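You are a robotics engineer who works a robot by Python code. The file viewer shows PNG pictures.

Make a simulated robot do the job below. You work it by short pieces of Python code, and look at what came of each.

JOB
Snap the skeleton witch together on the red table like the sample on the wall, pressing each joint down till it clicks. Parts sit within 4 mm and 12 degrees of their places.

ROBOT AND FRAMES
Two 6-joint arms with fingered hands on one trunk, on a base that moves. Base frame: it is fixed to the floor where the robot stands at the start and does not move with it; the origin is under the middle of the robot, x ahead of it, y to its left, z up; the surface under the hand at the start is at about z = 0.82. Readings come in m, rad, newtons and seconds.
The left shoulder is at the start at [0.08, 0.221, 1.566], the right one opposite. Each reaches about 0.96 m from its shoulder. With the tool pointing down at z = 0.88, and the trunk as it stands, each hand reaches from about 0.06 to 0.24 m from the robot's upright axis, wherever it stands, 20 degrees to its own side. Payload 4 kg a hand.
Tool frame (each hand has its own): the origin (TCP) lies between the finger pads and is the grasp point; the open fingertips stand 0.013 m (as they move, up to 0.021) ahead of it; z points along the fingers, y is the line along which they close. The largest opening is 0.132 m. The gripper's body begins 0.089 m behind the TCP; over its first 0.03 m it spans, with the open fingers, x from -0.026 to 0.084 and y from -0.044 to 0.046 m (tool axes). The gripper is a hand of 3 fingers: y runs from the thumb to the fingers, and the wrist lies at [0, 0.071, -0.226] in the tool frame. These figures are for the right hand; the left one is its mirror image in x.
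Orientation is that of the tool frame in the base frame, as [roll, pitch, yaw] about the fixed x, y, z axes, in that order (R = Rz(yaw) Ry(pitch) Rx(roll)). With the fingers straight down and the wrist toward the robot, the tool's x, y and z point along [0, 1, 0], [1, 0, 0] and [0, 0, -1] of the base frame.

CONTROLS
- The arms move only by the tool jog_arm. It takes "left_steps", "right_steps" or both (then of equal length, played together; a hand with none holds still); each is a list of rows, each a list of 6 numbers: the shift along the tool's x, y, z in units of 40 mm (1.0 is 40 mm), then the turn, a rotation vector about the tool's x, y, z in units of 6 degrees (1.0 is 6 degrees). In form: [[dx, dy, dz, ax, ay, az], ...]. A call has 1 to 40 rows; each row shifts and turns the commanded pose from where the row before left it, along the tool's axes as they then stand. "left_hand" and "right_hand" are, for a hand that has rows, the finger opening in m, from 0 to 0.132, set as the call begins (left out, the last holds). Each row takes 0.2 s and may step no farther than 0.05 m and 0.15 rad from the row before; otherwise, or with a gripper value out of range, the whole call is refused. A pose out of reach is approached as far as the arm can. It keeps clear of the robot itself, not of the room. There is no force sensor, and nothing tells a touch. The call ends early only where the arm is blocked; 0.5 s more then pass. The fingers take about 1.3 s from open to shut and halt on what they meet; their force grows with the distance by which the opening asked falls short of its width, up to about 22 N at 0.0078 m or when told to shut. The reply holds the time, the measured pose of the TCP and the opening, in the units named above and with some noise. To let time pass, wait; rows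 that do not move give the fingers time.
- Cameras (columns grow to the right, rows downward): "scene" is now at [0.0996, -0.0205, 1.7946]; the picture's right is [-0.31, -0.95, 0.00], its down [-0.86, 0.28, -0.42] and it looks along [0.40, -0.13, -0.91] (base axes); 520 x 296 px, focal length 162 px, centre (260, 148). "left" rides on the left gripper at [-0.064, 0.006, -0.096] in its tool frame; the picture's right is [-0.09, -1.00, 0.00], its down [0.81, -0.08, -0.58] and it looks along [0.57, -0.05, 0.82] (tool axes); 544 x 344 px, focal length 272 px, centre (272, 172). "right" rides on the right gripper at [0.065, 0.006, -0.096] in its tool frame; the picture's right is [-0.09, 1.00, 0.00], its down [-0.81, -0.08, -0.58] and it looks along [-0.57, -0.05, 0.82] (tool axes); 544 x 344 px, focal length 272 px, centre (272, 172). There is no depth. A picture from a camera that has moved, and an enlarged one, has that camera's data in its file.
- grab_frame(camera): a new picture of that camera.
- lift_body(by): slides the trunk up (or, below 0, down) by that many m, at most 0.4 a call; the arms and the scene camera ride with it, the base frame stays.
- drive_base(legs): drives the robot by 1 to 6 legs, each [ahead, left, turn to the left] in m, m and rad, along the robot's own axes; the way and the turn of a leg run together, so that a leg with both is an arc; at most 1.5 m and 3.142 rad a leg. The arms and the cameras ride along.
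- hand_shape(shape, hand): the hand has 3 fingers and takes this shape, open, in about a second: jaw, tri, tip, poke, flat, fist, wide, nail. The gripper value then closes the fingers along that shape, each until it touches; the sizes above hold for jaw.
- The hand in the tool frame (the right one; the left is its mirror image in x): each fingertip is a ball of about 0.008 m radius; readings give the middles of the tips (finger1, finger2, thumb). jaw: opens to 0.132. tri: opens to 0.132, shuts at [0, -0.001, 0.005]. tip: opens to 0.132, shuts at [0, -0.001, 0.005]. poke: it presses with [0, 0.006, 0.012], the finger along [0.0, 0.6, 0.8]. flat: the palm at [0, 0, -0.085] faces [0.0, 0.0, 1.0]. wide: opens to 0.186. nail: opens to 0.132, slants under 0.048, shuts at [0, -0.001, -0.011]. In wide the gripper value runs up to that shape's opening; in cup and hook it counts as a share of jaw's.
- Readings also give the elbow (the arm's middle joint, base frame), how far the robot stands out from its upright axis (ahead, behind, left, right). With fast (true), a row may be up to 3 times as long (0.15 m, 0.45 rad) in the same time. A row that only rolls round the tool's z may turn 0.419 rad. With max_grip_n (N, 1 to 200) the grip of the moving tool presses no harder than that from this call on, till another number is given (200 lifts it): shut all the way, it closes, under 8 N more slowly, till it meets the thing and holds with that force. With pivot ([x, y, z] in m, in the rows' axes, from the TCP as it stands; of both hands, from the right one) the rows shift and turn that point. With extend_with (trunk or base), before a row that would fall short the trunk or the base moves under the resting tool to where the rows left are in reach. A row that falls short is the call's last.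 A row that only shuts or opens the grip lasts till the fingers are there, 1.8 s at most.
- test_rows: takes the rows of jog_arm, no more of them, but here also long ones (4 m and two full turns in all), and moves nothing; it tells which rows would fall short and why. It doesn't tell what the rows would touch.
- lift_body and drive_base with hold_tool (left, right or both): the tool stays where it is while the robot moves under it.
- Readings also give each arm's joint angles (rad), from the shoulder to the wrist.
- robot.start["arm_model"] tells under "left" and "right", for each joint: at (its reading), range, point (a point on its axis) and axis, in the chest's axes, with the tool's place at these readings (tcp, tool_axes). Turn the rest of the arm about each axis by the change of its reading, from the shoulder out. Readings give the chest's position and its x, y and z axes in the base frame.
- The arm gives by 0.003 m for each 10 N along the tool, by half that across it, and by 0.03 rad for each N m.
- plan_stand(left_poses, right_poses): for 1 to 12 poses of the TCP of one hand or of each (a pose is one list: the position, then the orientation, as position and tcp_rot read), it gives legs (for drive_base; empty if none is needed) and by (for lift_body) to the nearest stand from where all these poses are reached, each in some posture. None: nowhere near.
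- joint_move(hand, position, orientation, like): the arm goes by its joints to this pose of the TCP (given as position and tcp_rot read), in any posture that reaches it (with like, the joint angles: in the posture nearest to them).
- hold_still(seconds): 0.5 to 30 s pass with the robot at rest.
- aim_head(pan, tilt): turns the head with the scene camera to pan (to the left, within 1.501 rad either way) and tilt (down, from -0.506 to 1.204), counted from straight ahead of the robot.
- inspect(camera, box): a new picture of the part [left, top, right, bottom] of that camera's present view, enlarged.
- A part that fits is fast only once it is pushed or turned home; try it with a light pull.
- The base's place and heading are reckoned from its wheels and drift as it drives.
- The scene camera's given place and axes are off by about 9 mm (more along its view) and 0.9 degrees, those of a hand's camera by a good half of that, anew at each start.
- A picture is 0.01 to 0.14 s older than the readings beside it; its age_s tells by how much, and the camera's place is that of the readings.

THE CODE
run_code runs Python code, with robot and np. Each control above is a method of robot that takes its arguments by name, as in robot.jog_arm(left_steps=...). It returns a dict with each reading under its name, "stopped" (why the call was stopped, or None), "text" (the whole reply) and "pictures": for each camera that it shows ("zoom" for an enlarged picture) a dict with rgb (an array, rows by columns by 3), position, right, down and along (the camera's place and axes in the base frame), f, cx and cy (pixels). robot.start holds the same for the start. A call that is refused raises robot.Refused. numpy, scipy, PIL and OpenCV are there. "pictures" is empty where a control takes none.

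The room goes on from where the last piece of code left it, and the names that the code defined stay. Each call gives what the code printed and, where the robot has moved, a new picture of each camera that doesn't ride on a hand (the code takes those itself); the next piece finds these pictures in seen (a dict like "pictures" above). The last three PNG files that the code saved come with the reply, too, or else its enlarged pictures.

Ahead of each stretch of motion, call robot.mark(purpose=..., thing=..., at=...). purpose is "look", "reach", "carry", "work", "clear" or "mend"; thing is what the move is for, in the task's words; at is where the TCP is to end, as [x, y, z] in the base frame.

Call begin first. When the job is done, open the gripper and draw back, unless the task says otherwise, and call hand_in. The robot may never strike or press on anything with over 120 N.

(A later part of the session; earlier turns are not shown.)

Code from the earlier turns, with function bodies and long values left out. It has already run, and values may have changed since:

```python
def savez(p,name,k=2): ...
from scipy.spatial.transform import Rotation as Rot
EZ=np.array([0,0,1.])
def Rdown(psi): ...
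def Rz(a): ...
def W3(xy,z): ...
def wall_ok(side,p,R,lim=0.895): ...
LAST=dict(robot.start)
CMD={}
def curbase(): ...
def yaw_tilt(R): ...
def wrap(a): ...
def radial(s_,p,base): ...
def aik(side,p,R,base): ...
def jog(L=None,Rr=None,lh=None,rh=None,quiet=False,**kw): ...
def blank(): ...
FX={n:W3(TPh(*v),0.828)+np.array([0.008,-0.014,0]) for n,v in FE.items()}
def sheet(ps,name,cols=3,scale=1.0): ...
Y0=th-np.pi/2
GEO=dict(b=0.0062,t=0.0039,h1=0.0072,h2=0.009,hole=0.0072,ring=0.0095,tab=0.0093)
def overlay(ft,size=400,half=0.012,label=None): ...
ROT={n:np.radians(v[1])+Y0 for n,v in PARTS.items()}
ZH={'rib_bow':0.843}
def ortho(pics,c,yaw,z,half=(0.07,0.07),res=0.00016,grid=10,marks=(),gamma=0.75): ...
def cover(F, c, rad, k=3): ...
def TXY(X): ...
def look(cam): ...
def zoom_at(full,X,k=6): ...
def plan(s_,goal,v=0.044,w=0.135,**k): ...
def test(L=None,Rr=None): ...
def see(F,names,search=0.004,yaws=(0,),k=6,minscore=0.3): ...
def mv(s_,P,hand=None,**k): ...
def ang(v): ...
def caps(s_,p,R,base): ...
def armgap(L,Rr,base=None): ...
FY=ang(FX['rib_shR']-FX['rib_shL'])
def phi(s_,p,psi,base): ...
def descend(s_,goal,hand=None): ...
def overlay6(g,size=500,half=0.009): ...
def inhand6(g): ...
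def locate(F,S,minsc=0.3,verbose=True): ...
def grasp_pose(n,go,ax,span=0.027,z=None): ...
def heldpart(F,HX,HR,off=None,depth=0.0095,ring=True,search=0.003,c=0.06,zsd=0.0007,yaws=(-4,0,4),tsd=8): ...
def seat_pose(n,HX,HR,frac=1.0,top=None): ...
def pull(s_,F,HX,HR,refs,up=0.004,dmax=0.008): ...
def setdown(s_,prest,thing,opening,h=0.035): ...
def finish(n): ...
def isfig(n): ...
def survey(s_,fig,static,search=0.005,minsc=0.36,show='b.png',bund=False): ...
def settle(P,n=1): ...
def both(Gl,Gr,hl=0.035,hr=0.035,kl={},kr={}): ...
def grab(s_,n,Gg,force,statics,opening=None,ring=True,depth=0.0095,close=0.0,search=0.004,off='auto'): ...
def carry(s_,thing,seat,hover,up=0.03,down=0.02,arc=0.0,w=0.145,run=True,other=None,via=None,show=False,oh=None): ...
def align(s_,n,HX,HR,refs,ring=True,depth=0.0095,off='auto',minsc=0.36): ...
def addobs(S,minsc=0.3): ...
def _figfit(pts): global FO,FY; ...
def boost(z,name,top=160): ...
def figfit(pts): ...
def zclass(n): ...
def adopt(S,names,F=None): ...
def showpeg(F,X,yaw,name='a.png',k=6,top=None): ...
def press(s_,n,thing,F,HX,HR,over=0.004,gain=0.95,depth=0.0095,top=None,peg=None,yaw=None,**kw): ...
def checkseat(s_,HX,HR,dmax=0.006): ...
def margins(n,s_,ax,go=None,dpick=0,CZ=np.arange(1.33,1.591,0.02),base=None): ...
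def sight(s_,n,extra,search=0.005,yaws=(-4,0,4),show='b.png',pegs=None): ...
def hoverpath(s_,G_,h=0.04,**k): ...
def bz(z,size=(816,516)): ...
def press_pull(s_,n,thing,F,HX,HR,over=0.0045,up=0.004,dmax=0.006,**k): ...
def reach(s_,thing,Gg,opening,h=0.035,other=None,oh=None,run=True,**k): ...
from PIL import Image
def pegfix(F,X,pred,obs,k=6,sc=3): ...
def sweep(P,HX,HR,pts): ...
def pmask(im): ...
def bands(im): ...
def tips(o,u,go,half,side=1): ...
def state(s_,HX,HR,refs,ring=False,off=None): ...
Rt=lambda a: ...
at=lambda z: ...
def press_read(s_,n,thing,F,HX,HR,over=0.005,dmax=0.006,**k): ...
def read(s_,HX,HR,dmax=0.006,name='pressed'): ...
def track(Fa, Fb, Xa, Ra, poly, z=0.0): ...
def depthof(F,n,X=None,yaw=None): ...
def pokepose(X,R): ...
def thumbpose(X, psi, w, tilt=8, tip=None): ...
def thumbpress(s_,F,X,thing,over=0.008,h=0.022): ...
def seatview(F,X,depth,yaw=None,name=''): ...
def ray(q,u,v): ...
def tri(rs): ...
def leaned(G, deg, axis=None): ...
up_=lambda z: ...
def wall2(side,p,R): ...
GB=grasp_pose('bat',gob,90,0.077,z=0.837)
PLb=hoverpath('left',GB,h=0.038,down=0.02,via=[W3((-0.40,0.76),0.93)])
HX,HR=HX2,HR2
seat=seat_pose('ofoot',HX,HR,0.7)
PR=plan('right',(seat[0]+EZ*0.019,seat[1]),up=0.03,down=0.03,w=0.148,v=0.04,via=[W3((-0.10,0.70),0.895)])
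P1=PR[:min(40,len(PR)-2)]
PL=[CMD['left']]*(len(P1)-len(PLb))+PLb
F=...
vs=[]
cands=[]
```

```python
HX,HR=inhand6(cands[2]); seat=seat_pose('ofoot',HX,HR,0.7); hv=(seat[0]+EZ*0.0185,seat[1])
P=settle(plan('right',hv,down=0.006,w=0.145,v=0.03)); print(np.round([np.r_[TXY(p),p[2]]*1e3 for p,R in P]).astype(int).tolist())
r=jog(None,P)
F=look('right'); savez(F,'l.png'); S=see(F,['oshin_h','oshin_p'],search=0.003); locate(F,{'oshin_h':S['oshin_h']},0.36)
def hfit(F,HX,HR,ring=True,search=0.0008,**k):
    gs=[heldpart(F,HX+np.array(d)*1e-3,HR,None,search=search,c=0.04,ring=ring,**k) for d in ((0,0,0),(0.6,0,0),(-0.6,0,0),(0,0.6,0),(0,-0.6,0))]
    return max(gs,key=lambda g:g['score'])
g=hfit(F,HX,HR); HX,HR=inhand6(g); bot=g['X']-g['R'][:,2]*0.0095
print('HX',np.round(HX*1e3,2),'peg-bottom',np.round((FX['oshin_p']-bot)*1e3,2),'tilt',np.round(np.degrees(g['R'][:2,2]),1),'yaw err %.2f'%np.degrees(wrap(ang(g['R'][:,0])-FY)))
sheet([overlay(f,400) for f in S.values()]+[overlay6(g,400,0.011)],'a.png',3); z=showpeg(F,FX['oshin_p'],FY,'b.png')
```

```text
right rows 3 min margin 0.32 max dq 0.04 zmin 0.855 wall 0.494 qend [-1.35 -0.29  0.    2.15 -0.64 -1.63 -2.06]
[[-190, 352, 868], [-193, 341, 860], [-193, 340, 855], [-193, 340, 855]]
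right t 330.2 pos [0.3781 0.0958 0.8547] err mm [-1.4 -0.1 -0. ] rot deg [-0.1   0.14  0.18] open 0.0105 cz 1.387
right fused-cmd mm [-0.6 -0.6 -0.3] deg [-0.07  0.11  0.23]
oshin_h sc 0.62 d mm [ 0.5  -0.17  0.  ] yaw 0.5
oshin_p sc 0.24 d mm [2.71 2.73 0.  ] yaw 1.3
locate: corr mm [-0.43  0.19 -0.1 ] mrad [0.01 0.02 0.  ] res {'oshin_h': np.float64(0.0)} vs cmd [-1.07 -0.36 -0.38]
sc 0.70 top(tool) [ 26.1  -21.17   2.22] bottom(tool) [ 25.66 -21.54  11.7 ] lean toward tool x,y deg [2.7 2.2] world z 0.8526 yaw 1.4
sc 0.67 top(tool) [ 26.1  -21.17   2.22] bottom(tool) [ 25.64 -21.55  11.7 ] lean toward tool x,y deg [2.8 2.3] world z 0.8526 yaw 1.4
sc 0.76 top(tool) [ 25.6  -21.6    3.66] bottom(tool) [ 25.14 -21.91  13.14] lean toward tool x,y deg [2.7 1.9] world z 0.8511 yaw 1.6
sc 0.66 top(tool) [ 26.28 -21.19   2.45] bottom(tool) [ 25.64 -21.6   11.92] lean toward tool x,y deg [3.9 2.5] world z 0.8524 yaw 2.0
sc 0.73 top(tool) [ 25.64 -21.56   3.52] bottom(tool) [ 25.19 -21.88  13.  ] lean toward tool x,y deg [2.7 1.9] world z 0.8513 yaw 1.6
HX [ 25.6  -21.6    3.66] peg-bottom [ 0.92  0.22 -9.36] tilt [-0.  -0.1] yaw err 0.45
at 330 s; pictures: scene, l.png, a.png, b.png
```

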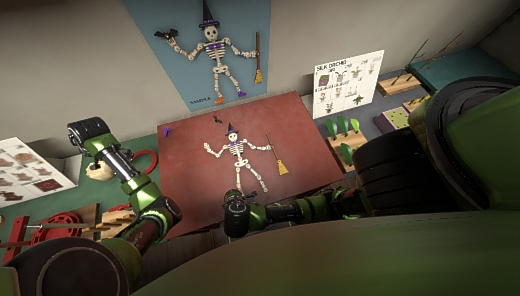

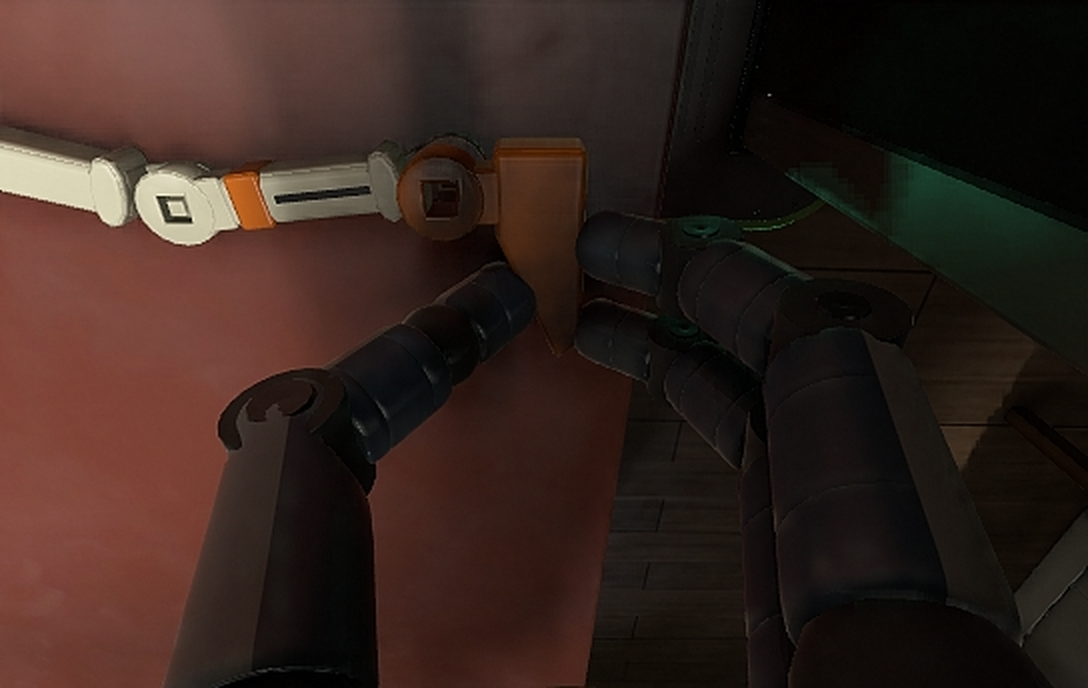

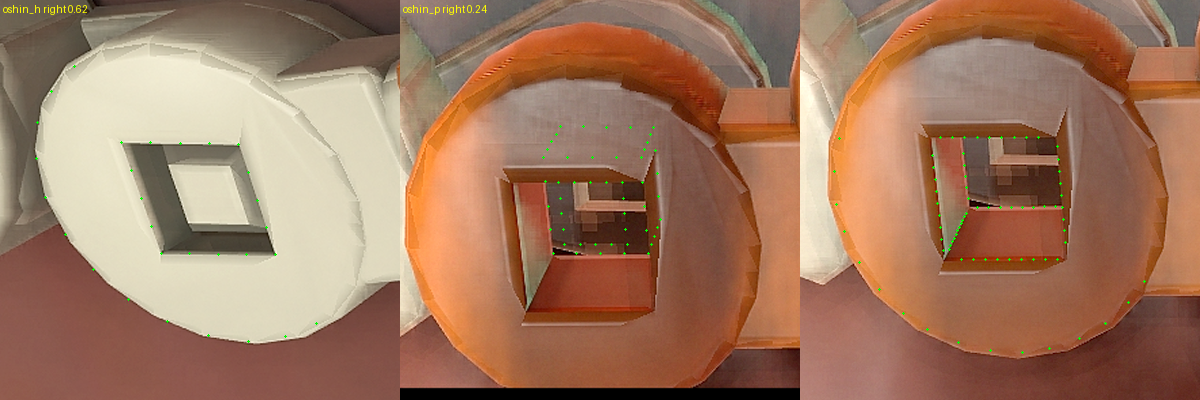

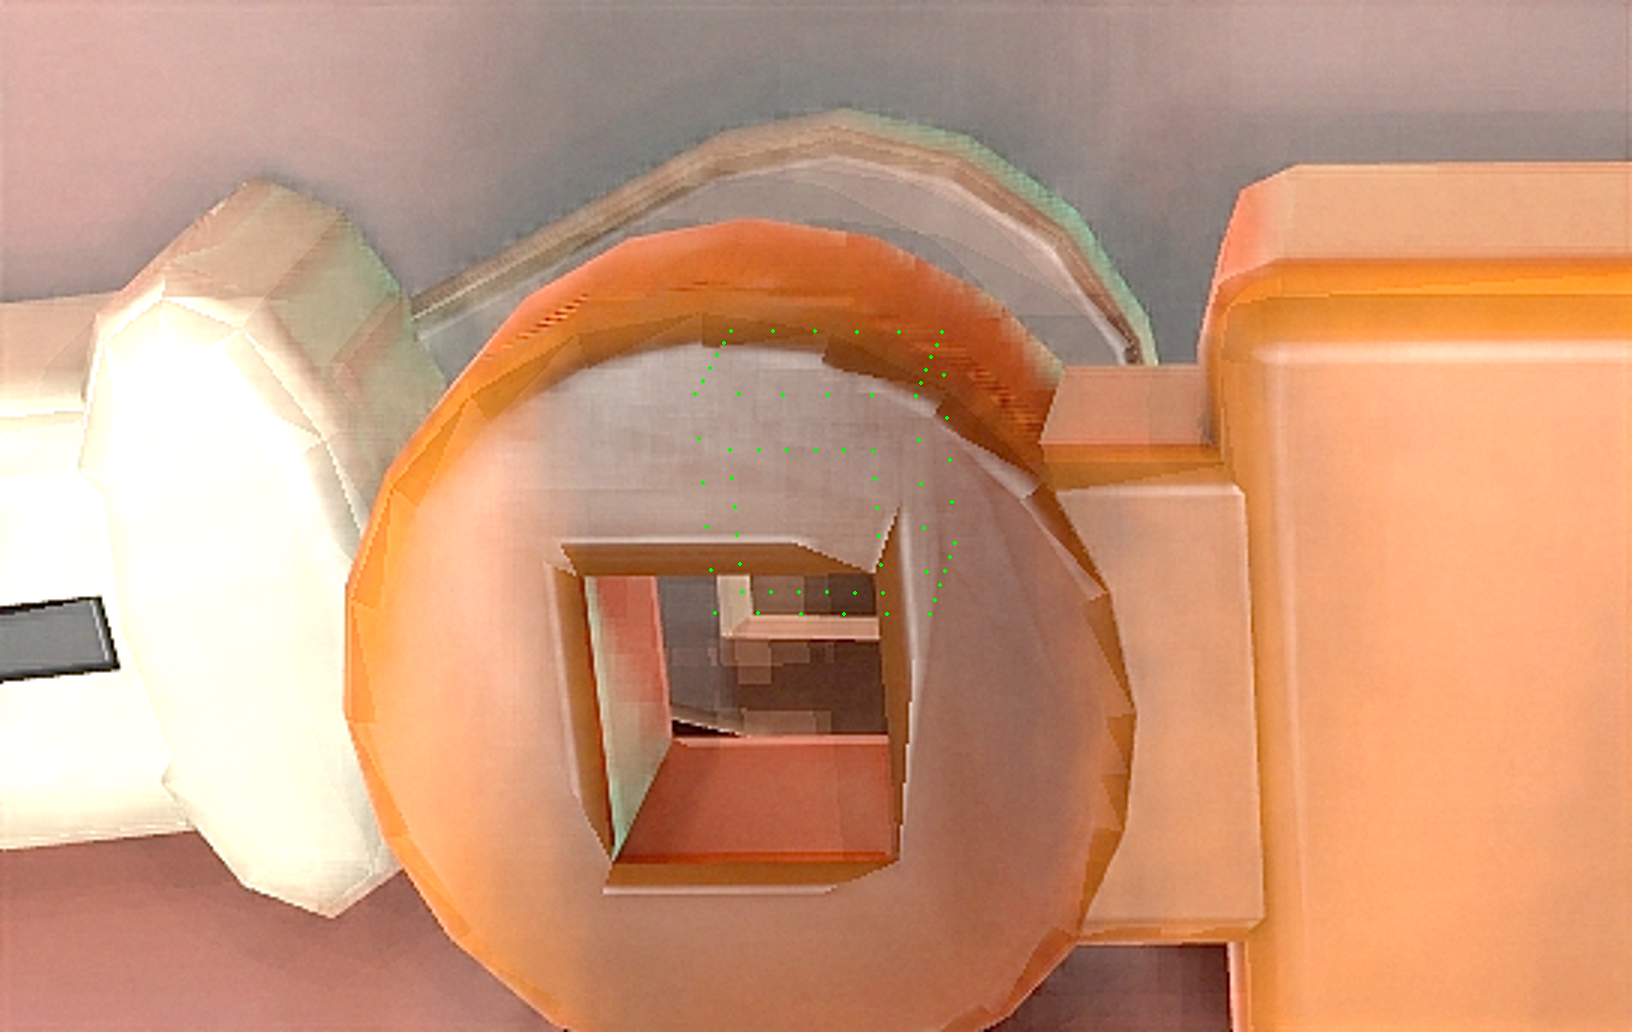

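```python
Xp=pegfix(F,FX['oshin_p'],(742,592),(751,616))
F1,z1,x=press_read('right','ofoot','orange foot',F,HX,HR,over=0.0045,peg=Xp)
```

```text
peg shift mm [-0.02  0.68  0.  ] (344, 544, 3)
to seat mm 17.72 gap 9.36 shift [ 0.85  0.86 -0.  ] yaw 0.0
right t 331.4 pos [0.3807 0.0977 0.8352] err mm [0.4 1.  2.7] rot deg [-0.07 -0.04  0.19] open 0.0106 cz 1.3872
right fused-cmd mm [-0.3  0.3  2.1] deg [-0.11 -0.02  0.16]
seat: peg top 2.41 mm under the rim, side 0.22 mm, sc 0.47, hole sc 0.67
TCP z 0.8346 [[0.0122, 0.0137, 0.0046], [-0.0123, 0.0105, 0.0055], [0.0005, -0.0133, 0.0045]]
at 331 s; pictures: scene, a.png
```

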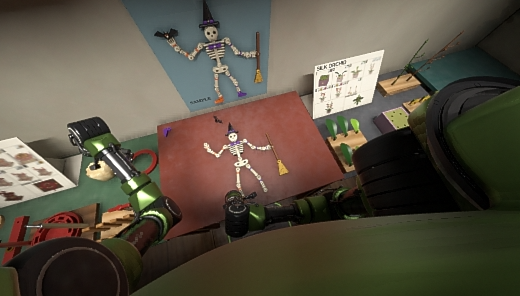

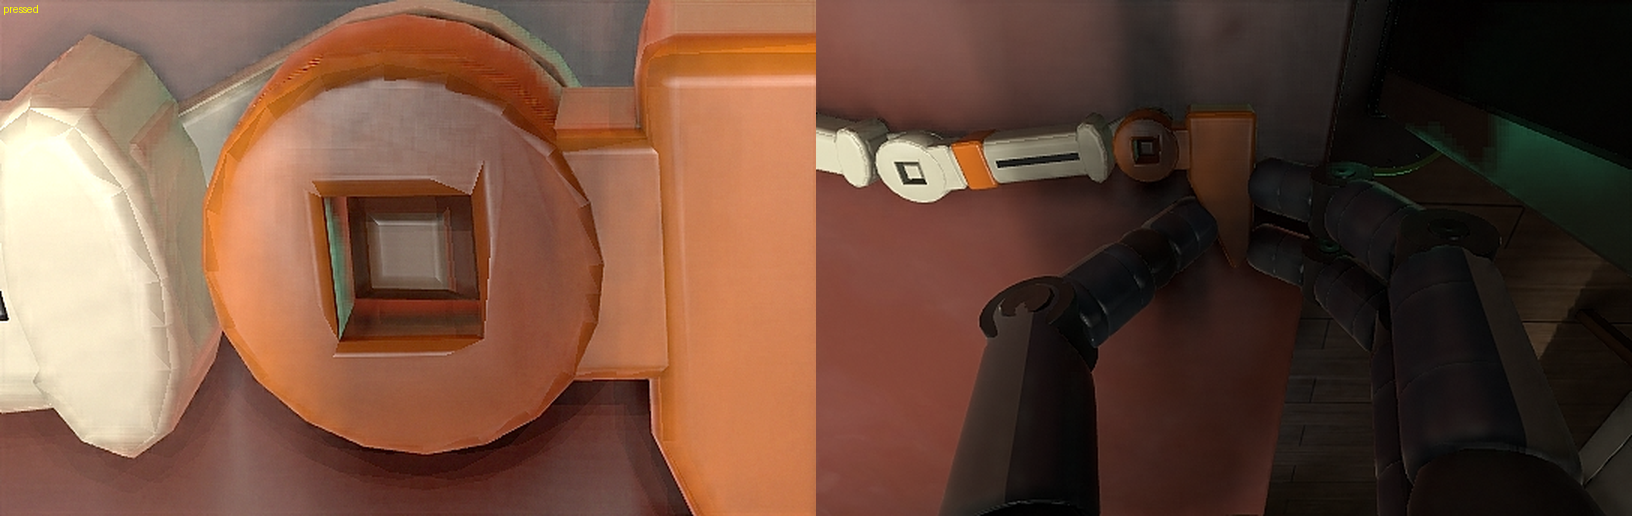

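```python
p,R=F1['T']; Xr=np.r_[Xp[:2],0.8345]; psi=yaw_tilt(CMD['right'][1])[0]
gp=thumbpose(Xr,psi,0.024,tilt=7); hv=(gp[0]+EZ*0.010,gp[1]); c=CMD['right']
print('margin',aik('right',*gp,curbase())[1],np.round((hv[0]-c[0])*1e3,1))
dr=Rot.from_matrix(c[1].T@hv[1]).as_rotvec(); Rk=lambda f:c[1]@Rot.from_rotvec(dr*f).as_matrix()
at=lambda f,z:np.r_[c[0][:2]+(hv[0]-c[0])[:2]*f,z]
P=[(c[0]+EZ*0.003,c[1]),(c[0]+EZ*0.004,c[1]),(at(0,0.843),c[1]),(at(0.1,0.854),Rk(0.3)),(at(0.6,0.858),Rk(0.7)),hv,hv]
robot.mark(purpose='reach',thing='orange foot',at=[float(x) for x in gp[0]])
r=mv('right',P,hand=0.024); print(r['right_fingertips'])
F=look('right'); savez(F,'l.png'); S=see(F,['oshin_h'],search=0.003); locate(F,S,0.36)
z=zoom_at(F,Xr); z['name']='foot'; sheet([bz(z)],'a.png',1)
```

```text
margin 0.36644582887800503 [ -2.6 -26.   25.4]
right t 333.3 pos [0.3763 0.0691 0.8585] err mm [-1.4 -1.6  0.6] rot deg [ 0.15  0.23 -0.06] open 0.0245 cz 1.387
[[0.0118, 0.0202, 0.0053], [-0.0124, 0.02, 0.0045], [0.0002, -0.0215, 0.0039]]
right fused-cmd mm [-1.  -2.2  0.2] deg [0.09 0.24 0.01]
oshin_h sc 0.60 d mm [ 0.24 -1.39  0.  ] yaw 0.2
locate: corr mm [-0.3   1.34  0.09] mrad [ 0.02 -0.01  0.06] res {'oshin_h': np.float64(0.1)} vs cmd [-1.31 -0.84  0.27]
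at 333 s; pictures: scene, l.png, a.png
```

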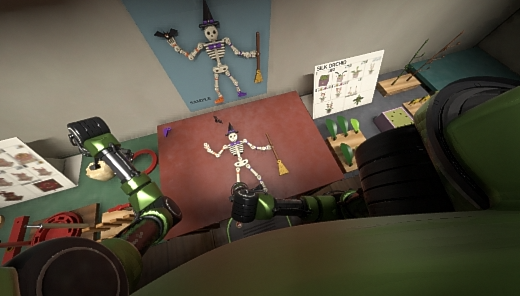

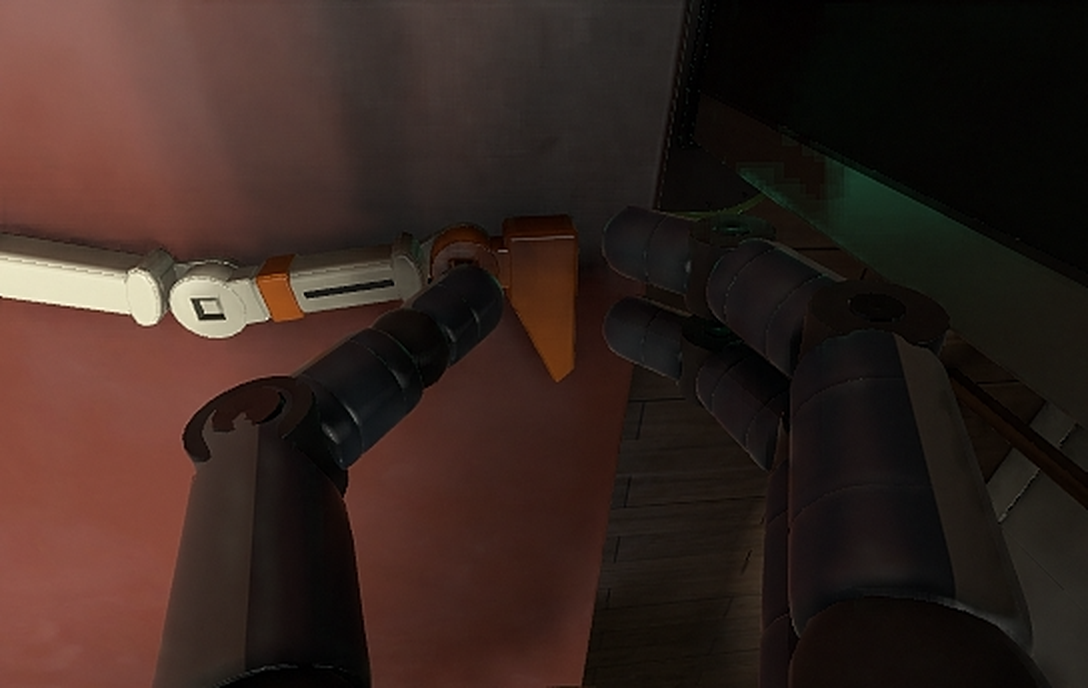

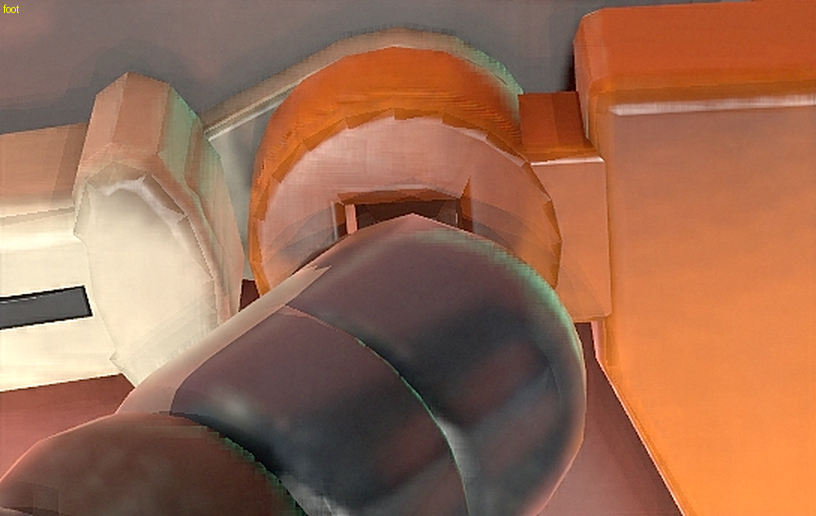

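```python
Fp=thumbpress('right',F,Xr,'orange foot',over=0.008,h=0.028)
F=look('right'); savez(F,'l.png'); Xh=np.r_[Xp[:2],ZH['ring']]
z1,x=depthof(F,'ofoot_h',X=Xh); z2,x2=depthof(F,'oshin_h')
sheet([bz(z1),bz(z2)],'a.png',2)
```

```text
shift [-0.   1.2 -0. ] gap 9.1
right t 335.0 pos [0.3807 0.0718 0.8482] err mm [ 3.  -0.1  7.4] rot deg [ 0.11 -0.8  -0.23] open 0.0253 cz 1.3886
[[0.0118, 0.0202, 0.0053], [-0.0124, 0.02, 0.0045], [0.0, -0.0175, 0.0026]]
right fused-cmd mm [ 2.4 -1.2  7.7] deg [ 0.06 -0.79 -0.25]
right t 336.8 pos [0.3767 0.0731 0.8771] err mm [-1.   1.2  0.3] rot deg [0.08 0.13 0.06] open 0.0248 cz 1.3881
right fused-cmd mm [-0.8  0.5  0.5] deg [-0.02  0.16  0.02]
ofoot_h seat: peg top 1.02 mm under the rim, side 0.47 mm, sc 0.54, hole sc 0.63
oshin_h seat: peg top 0.72 mm under the rim, side -0.04 mm, sc 0.48, hole sc 0.79
at 337 s; pictures: scene, l.png, a.png
```

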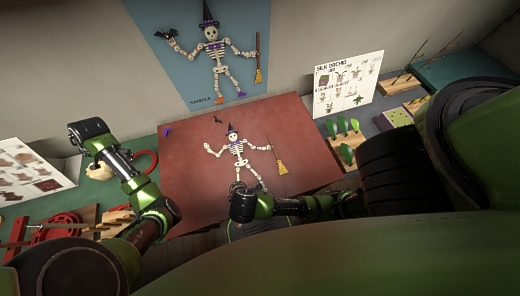

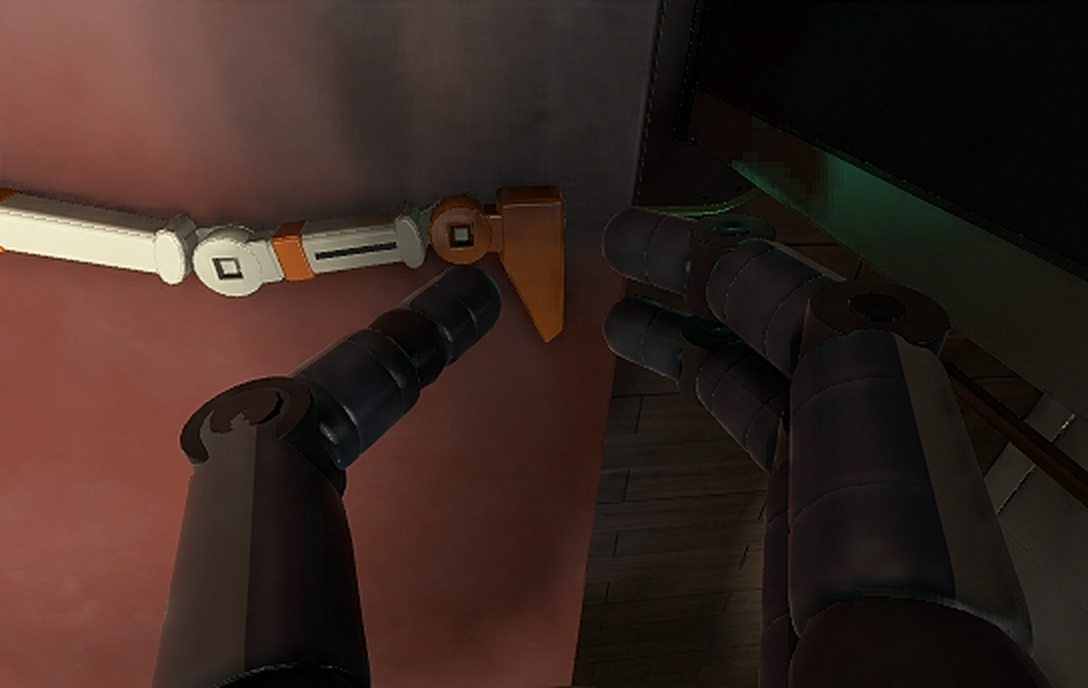

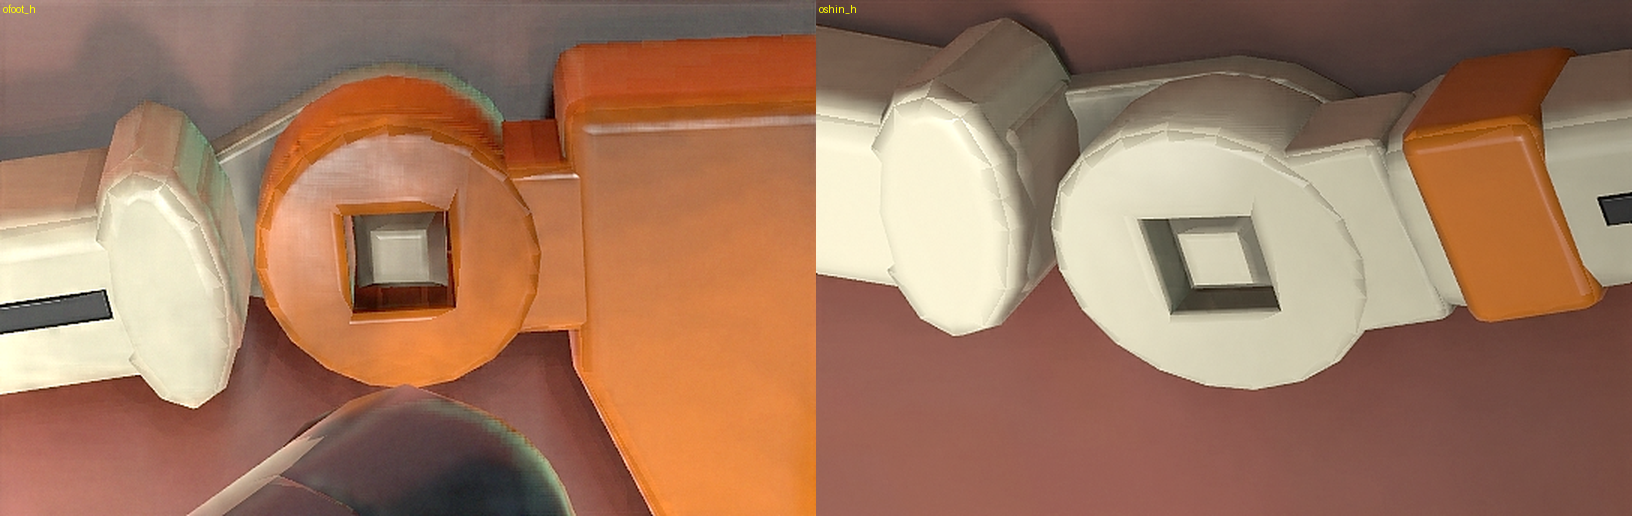

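```python
v1=seatview(F,Xh,0.0011,name='ofoot'); v2=seatview(F,FX['oshin_h'],0.0011,name='oshin'); sheet([v1,v2],'a.png',2)
FX['ofoot_h']=Xh.copy(); ROT['ofoot']=FY
print(np.round(TXY(CMD['right'][0])*1e3), phi('right',CMD['right'][0],yaw_tilt(CMD['right'][1])[0],curbase()))
print(np.degrees(wrap(ROT['pfoot']-Y0)), np.round(TXY(FX['pfoot_h'])*1e3), np.round(TXY(FX['pshin_p'])*1e3))
gpf=np.array([20.,-22.5])
for s_ in ('left','right'):
    for ax in (0,-20,180,158,90,102): margins('pfoot',s_,ax,go=gpf,CZ=np.arange(1.32,1.581,0.02))
```

```text
[-170.  345.] 125.83474457746185
-84.02906167088149 [-462.  856.] [-67. 372.]
pfoot left 0 phi 86 -> -110 wall -0.023
     0.28  0.27  0.19  0.10  0.01 -0.09 -0.19 -0.30 -0.41 -0.52 -0.64 -0.75 -0.88 -0.99
     0.17  0.22  0.26  0.31  0.35  0.40  0.44  0.49  0.49  0.49  0.49  0.49  0.49  0.49
pfoot left -20 phi 66 -> -130 wall -0.023
     0.14  0.06 -0.03 -0.11 -0.20 -0.30 -0.39 -0.50 -0.60 -0.71 -0.82 -0.94 -0.99 -0.99
     0.37  0.42  0.48  0.51  0.51  0.51  0.51  0.51  0.51  0.51  0.51  0.51  0.51  0.51
pfoot left 180 phi -93 -> 69 wall 0.001
     0.34  0.36  0.28  0.19  0.10 -0.00 -0.11 -0.22 -0.33 -0.44 -0.56 -0.68 -0.80 -0.93
    -0.26 -0.22 -0.17 -0.13 -0.09 -0.04  0.00  0.05  0.10  0.15  0.20  0.25  0.30  0.36
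pfoot left 158 phi -115 -> 47 wall 0.021
     0.53  0.57  0.52  0.43  0.33  0.23  0.13  0.02 -0.11 -0.22 -0.34 -0.47 -0.59 -0.72
    -0.46 -0.42 -0.37 -0.33 -0.28 -0.23 -0.18 -0.13 -0.08 -0.02  0.03  0.09  0.15  0.21
pfoot left 90 phi 176 -> -20 wall 0.021
    -0.06 -0.05 -0.05 -0.05 -0.04 -0.04 -0.03 -0.02 -0.01  0.01  0.00 -0.14 -0.27 -0.40
    -0.65 -0.60 -0.55 -0.49 -0.44 -0.38 -0.33 -0.27 -0.21 -0.16 -0.09 -0.03  0.03  0.11
pfoot left 102 phi -171 -> -8 wall 0.021
     0.03  0.04  0.05  0.05  0.06  0.07  0.09  0.10  0.13  0.13 -0.00 -0.14 -0.27 -0.41
    -0.70 -0.64 -0.59 -0.53 -0.48 -0.42 -0.36 -0.30 -0.24 -0.18 -0.12 -0.06  0.01  0.09
pfoot right 0 phi 54 -> 140 wall 0.016
    -0.99 -0.99 -0.99 -0.99 -0.99 -0.99 -0.99 -0.99 -0.99 -0.99 -0.99 -0.99 -0.99 -0.99
     0.01  0.06  0.12  0.18  0.24  0.30  0.36  0.42  0.48  0.50  0.51  0.53  0.56  0.58
pfoot right -20 phi 34 -> 120 wall -0.009
    -0.99 -0.99 -0.99 -0.99 -0.99 -0.99 -0.99 -0.99 -0.99 -0.99 -0.99 -0.99 -0.99 -0.99
     0.04  0.10  0.15  0.21  0.27  0.32  0.39  0.45  0.51  0.56  0.57  0.59  0.61  0.64
pfoot right 180 phi -125 -> -39 wall -0.024
    -0.99 -0.99 -0.99 -0.99 -0.99 -0.99 -0.99 -0.99 -0.99 -0.99 -0.99 -0.99 -0.99 -0.99
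    -0.57 -0.52 -0.46 -0.41 -0.35 -0.30 -0.24 -0.19 -0.14 -0.09 -0.03  0.02  0.07  0.13
pfoot right 158 phi -147 -> -61 wall -0.019
    -0.92 -0.98 -0.99 -0.99 -0.99 -0.99 -0.99 -0.99 -0.99 -0.99 -0.99 -0.99 -0.99 -0.99
    -0.40 -0.35 -0.30 -0.25 -0.20 -0.15 -0.10 -0.05 -0.00  0.05  0.10  0.14  0.19  0.24
pfoot right 90 phi 144 -> -129 wall 0.021
    -0.94 -0.99 -0.99 -0.99 -0.99 -0.99 -0.99 -0.99 -0.99 -0.99 -0.99 -0.99 -0.99 -0.99
     0.03  0.08  0.14  0.19  0.25  0.31  0.37  0.44  0.50  0.53  0.55  0.57  0.59  0.61
pfoot right 102 phi 156 -> -117 wall 0.021
    -0.86 -0.93 -0.99 -0.99 -0.99 -0.99 -0.99 -0.99 -0.99 -0.99 -0.99 -0.99 -0.99 -0.99
     0.05  0.10  0.16  0.21  0.27  0.33  0.39  0.45  0.52  0.57  0.58  0.60  0.62  0.65
at 337 s; pictures: a.png
```

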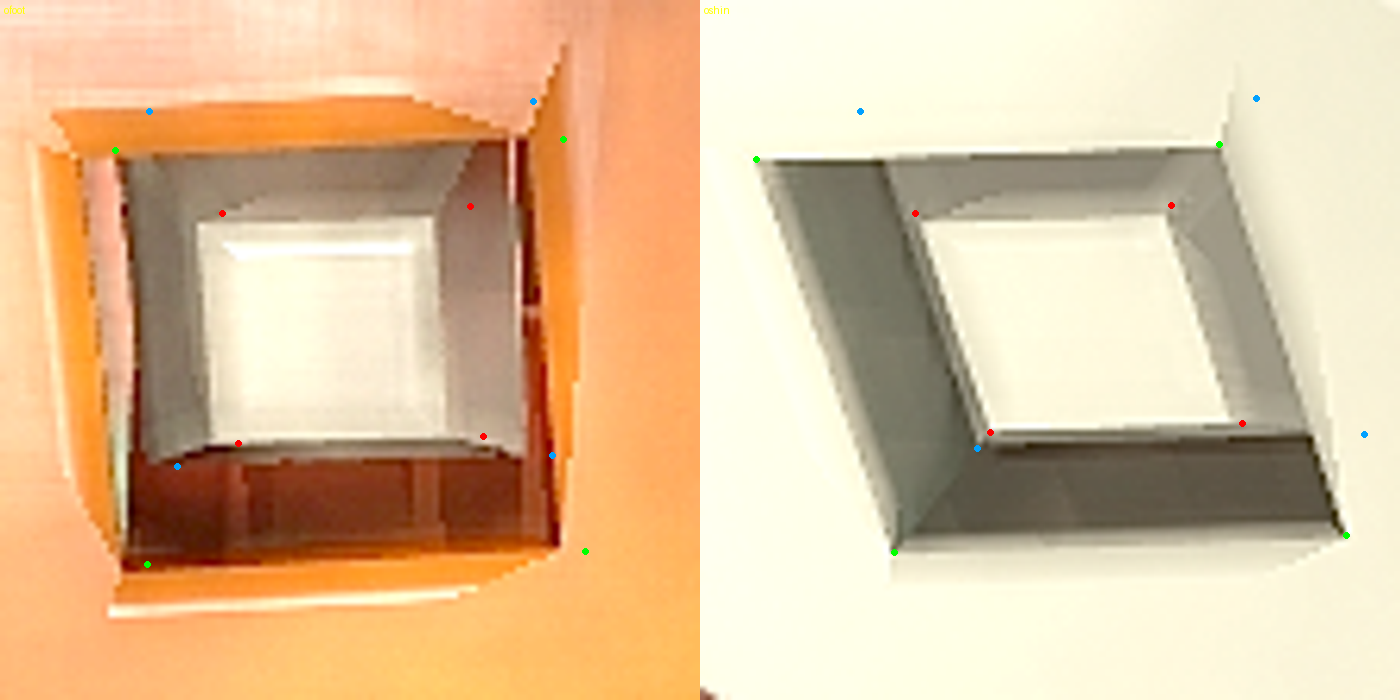

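```python
finish('ofoot')
pk=W3((0.16,0.43),0.915); ps=Y0+np.radians(-20); GK=(pk,Rdown(ps)); print('phi',phi('right',pk,ps,curbase()),aik('right',*GK,curbase())[1])
PR=settle(plan('right',GK,up=0.015,w=0.145))
PLb=hoverpath('left',GB,h=0.038,down=0.02,via=[W3((-0.40,0.76),0.93)])
print(len(PR),len(PLb),[round(armgap([PLb[min(i,len(PLb)-1)]],[PR[min(i,len(PR)-1)]])*1e3) for i in range(max(len(PR),len(PLb)))])
print(np.round([np.r_[TXY(p),p[2]]*1e3 for p,R in PR]).astype(int).tolist())
if armgap(PLb,PR)>0.05 and test(PLb,PR):
    robot.mark(purpose='reach',thing='bat',at=[float(x) for x in GB[0]])
    r=jog(PLb,PR,lh=0.074,rh=0.07); print(r['left_fingertips'])
    F=look('left'); savez(F,'l.png')
    o=ortho(cover(F,FX['bat_h']+Rz(ROT['bat'])@np.r_[0,0.005,0],0.05),FX['bat_h'],ROT['bat'],0.8305,half=(0.06,0.04),res=0.0001,gamma=0.55)
    Image.fromarray(o['rgb']).save('a.png')
else: blank()
```

```text
figure at [-140.1  649. ] yaw 1.13 {'rib_shL': [0.0, 0.0], 'rib_neck': [0.0, 0.0]}
phi -176.59472349404766 -0.056688122786469286
right rows 51 min margin -0.06 max dq 0.32 zmin 0.882 wall 0.420 qend [ 0.43 -0.57  0.    2.51  0.06 -1.24  3.06]
left rows 13 min margin 0.33 max dq 0.11 zmin 0.875 wall 0.009 qend [-0.36  0.66  0.    0.98 -0.56 -1.23 -2.15]
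52 14 [131, 122, 113, 107, 104, 103, 104, 106, 109, 110, 114, 119, 120, 123, 127, 130, 135, 139, 145, 152, 158, 162, 155, 148, 140, 135, 132, 130, 129, 132, 138, 144, 153, 161, 167, 175, 185, 196, 205, 214, 223, 232, 241, 250, 258, 268, 282, 294, 292, 291, 290, 290]
[[-169, 345, 882], [-169, 345, 883], [-168, 345, 884], [-167, 346, 885], [-166, 346, 885], [-165, 346, 886], [-163, 347, 886], [-162, 347, 887], [-161, 347, 887], [-159, 348, 888], [-157, 348, 888], [-155, 349, 889], [-153, 349, 889], [-150, 350, 890], [-148, 351, 890], [-145, 351, 891], [-142, 352, 891], [-139, 353, 892], [-135, 354, 892], [-132, 355, 892], [-128, 356, 893], [-124, 357, 893], [-120, 358, 894], [-116, 359, 894], [-111, 360, 895], [-107, 361, 895], [-102, 362, 896], [-97, 364, 896], [-92, 365, 896], [-87, 366, 897], [-81, 368, 897], [-75, 370, 898], [-68, 371, 898], [-60, 373, 899], [-53, 375, 900], [-44, 377, 900], [-36, 379, 901], [-27, 382, 902], [-17, 384, 902], [-6, 387, 903], [5, 390, 904], [18, 393, 905], [32, 397, 906], [47, 401, 907], [64, 405, 908], [83, 410, 910], [105, 416, 911], [130, 422, 913], [149, 427, 914], [156, 429, 915], [160, 430, 915], [160, 430, 915]]
Traceback (most recent call last):
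  File "code217", line 7, in <module>
    if armgap(PLb,PR)>0.05 and test(PLb,PR):
                               ~~~~^^^^^^^^
  File "code32", line 20, in test
    t=robot.test_rows(**a)['text']; ok='every row is in reach' in t
      ~~~~~~~~~~~~~~~^^^^^
Refused: the rows must be a list of 1 to 40 entries
at 337 s; pictures: none, as the robot has not moved
```

```python
pk=W3((0.16,0.45),0.915); ps=radial('right',pk,curbase())+np.pi/2+np.radians(130); GK=(pk,Rdown(ps)); print('yaw',np.degrees(wrap(ps-Y0)),aik('right',*GK,curbase())[1])
PR=settle(plan('right',GK,up=0.015,w=0.145))
print(len(PR),len(PLb),[round(armgap([PLb[min(i,len(PLb)-1)]],[PR[min(i,len(PR)-1)]])*1e3) for i in range(max(len(PR),len(PLb)))])
print(np.round([np.r_[TXY(p),p[2]]*1e3 for p,R in PR]).astype(int).tolist())
if len(PR)<25 and armgap(PLb,PR)>0.05 and test(PLb,PR):
    robot.mark(purpose='reach',thing='bat',at=[float(x) for x in GB[0]])
    r=jog(PLb,PR,lh=0.074,rh=0.07); print(r['left_fingertips'])
    F=look('left'); savez(F,'l.png')
    o=ortho(cover(F,FX['bat_h']+Rz(ROT['bat'])@np.r_[0,0.005,0],0.05),FX['bat_h'],ROT['bat'],0.8305,half=(0.06,0.04),res=0.0001,gamma=0.55)
    Image.fromarray(o['rgb']).save('a.png')
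else: blank()
```

```text
yaw -71.599015604385 0.15262929645474266
right rows 14 min margin 0.08 max dq 0.23 zmin 0.883 wall 0.400 qend [ 0.11 -0.4   0.    2.41 -0.63 -1.65 -2.18]
15 14 [128, 118, 109, 105, 109, 120, 131, 143, 150, 163, 180, 208, 231, 244, 244]
[[-168, 345, 883], [-165, 347, 886], [-156, 349, 889], [-144, 353, 891], [-129, 358, 893], [-110, 364, 895], [-85, 372, 897], [-51, 383, 900], [-11, 396, 903], [30, 409, 906], [72, 422, 909], [113, 435, 912], [144, 445, 914], [160, 450, 915], [160, 450, 915]]
left t 340.9 pos [ 0.8612 -0.0358  0.8705] err mm [-0.1 -0.5 -4.5] rot deg [ 0.02 -0.07  0.38] open 0.0738 cz 1.3866
right t 340.9 pos [ 0.393  -0.2734  0.916 ] err mm [1.9 0.7 1. ] rot deg [0.2  0.07 0.06] open 0.0696 cz 1.3866
[[-0.0124, 0.0446, 0.0053], [0.0119, 0.0437, 0.0054], [-0.0004, -0.0463, 0.0041]]
left fused-cmd mm [ 0.6 -0.  -3.9] deg [ 0.03 -0.05  0.36]
at 341 s; pictures: scene, l.png, a.png
```

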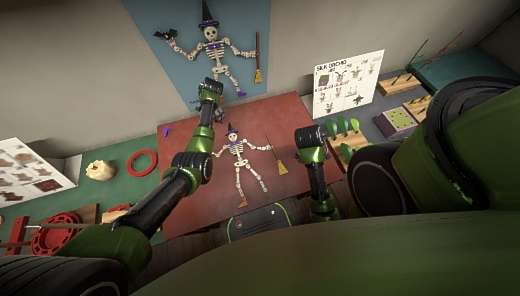

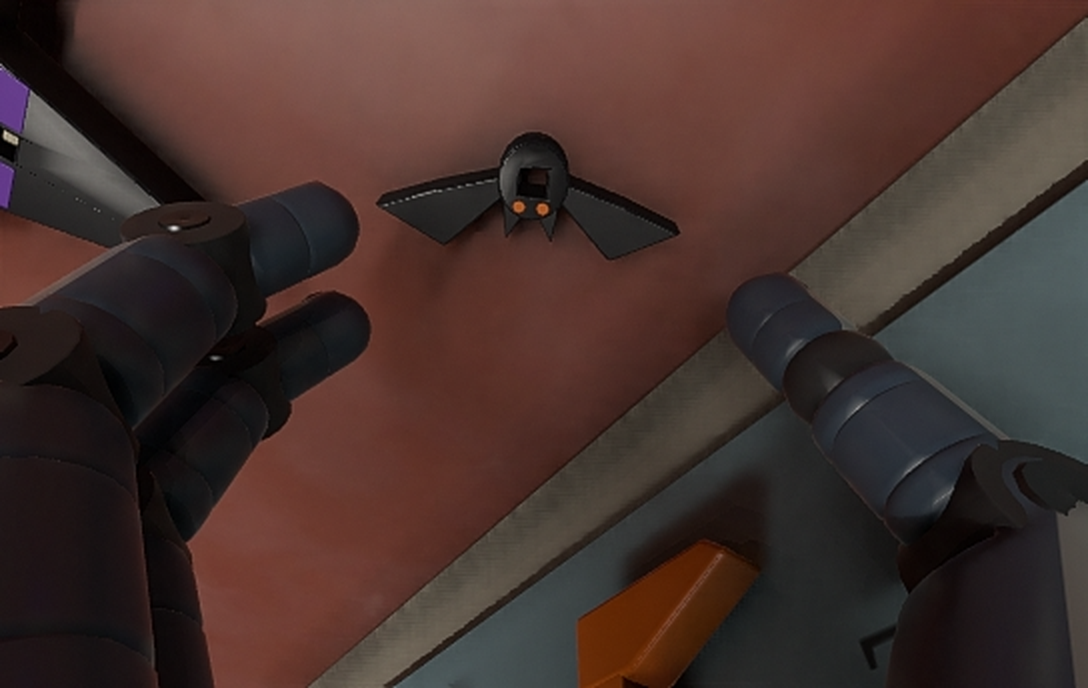

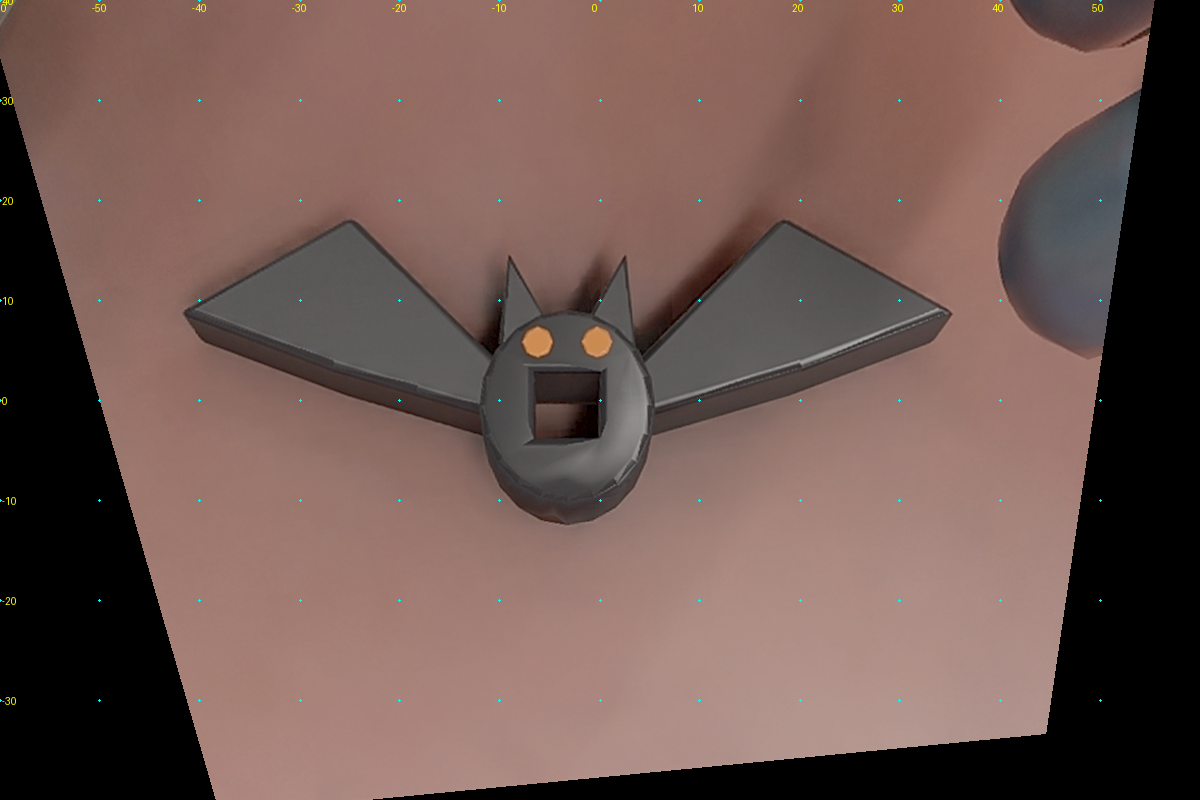

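```python
FX['bat_h']=FX['bat_h']+Rz(ROT['bat'])@np.r_[-0.0032,-0.0004,0]; CMD['left']=F['T']; FB0=F
Gg=grasp_pose('bat',np.array([-7.1,10.1]),91,0.077,z=0.8352)
print('wall',wall_ok('left',*Gg,0.90),np.round((Gg[0]-CMD['left'][0])*1e3,1))
robot.mark(purpose='reach',thing='bat',at=[float(x) for x in Gg[0]])
r=descend('left',Gg); print(r['left_fingertips'])
F=look('left'); savez(F,'l.png'); p,R=F['T']
def batview(F,X,yw,name='a.png',zz=None):
    p,R=F['T']; tp=[Rz(yw).T@(p+R@np.array(t)-X)*1e3 for t in LAST['left_fingertips']]; print('tips',np.round(tp,1).tolist())
    o=ortho(cover(F,X+Rz(yw)@np.r_[0,0.008,0],0.058),X,yw,zz or X[2],half=(0.066,0.04),res=0.0001,gamma=0.55,marks=[(t[0],t[1],8) for t in tp])
    Image.fromarray(o['rgb']).save(name)
batview(F,FX['bat_h'],ROT['bat']); print('TCP z',p[2])
```

```text
wall 0.012107391834742298 [  1.5   1.5 -35.9]
left t 342.3 pos [ 0.8628 -0.0328  0.8347] err mm [-0.6  1.1 -0.5] rot deg [-0.41  0.16 -0.27] open 0.0737 cz 1.3866
[[-0.0124, 0.0446, 0.0053], [0.0119, 0.0437, 0.0054], [-0.0004, -0.0463, 0.0041]]
left fused-cmd mm [-0.5  0.9  0.2] deg [-0.35  0.18 -0.21]
tips [[38.0, -2.6, 0.5], [36.8, 21.6, 0.5], [-53.0, 8.1, -0.2]]
TCP z 0.8354296162757159
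at 342 s; pictures: scene, l.png, a.png
```

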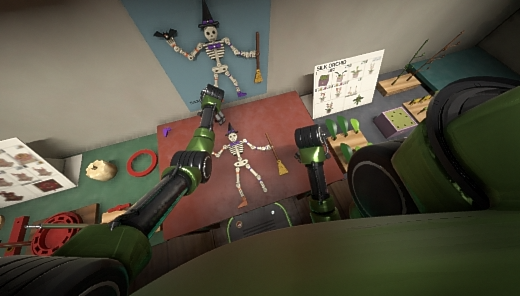

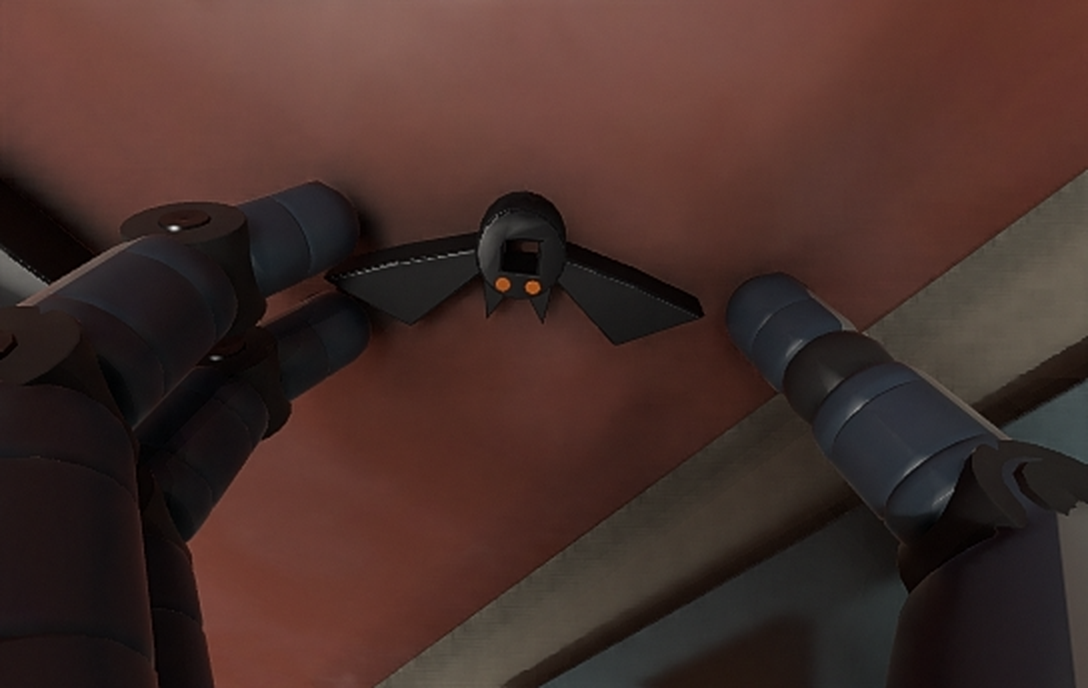

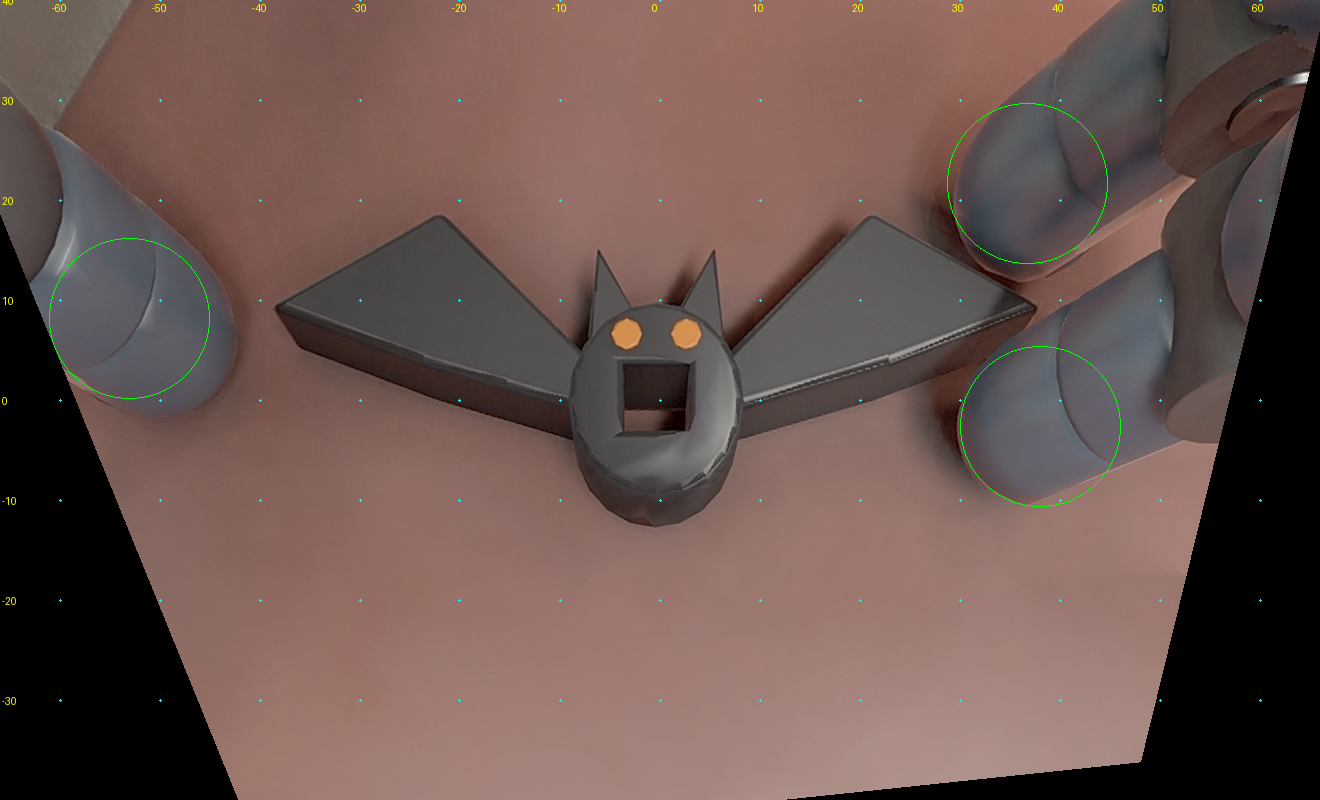

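```python
c=CMD['left']; d=Rz(ROT['bat'])@np.r_[0,0.0015,0]-EZ*0.0011
mv('left',[(c[0]+d,c[1])])
r=mv('left',[CMD['left']],hand=0.0,max_grip_n=11); print(r['left_fingertips'])
F=look('left'); savez(F,'l.png'); print('TCP z',F['T'][0][2])
batview(F,FX['bat_h'],ROT['bat'])
```

```text
left t 343.0 pos [ 0.8624 -0.0342  0.8353] err mm [-1.4  1.1  1.2] rot deg [-0.26  0.08 -0.16] open 0.0733 cz 1.3866
left t 344.2 pos [ 0.8626 -0.0361  0.8349] err mm [-1.2 -0.8  0.8] rot deg [-0.3   0.19 -0.16] open 0.0607 cz 1.3883
[[-0.0116, 0.0339, 0.0059], [0.0117, 0.0359, 0.0048], [0.0, -0.0433, 0.0043]]
left fused-cmd mm [-0.8 -0.1  1.2] deg [-0.21  0.2  -0.18]
TCP z 0.8352832393758057
tips [[27.9, 0.4, -0.4], [29.5, 23.7, 0.8], [-49.5, 10.9, -0.4]]
at 344 s; pictures: scene, l.png, a.png
```

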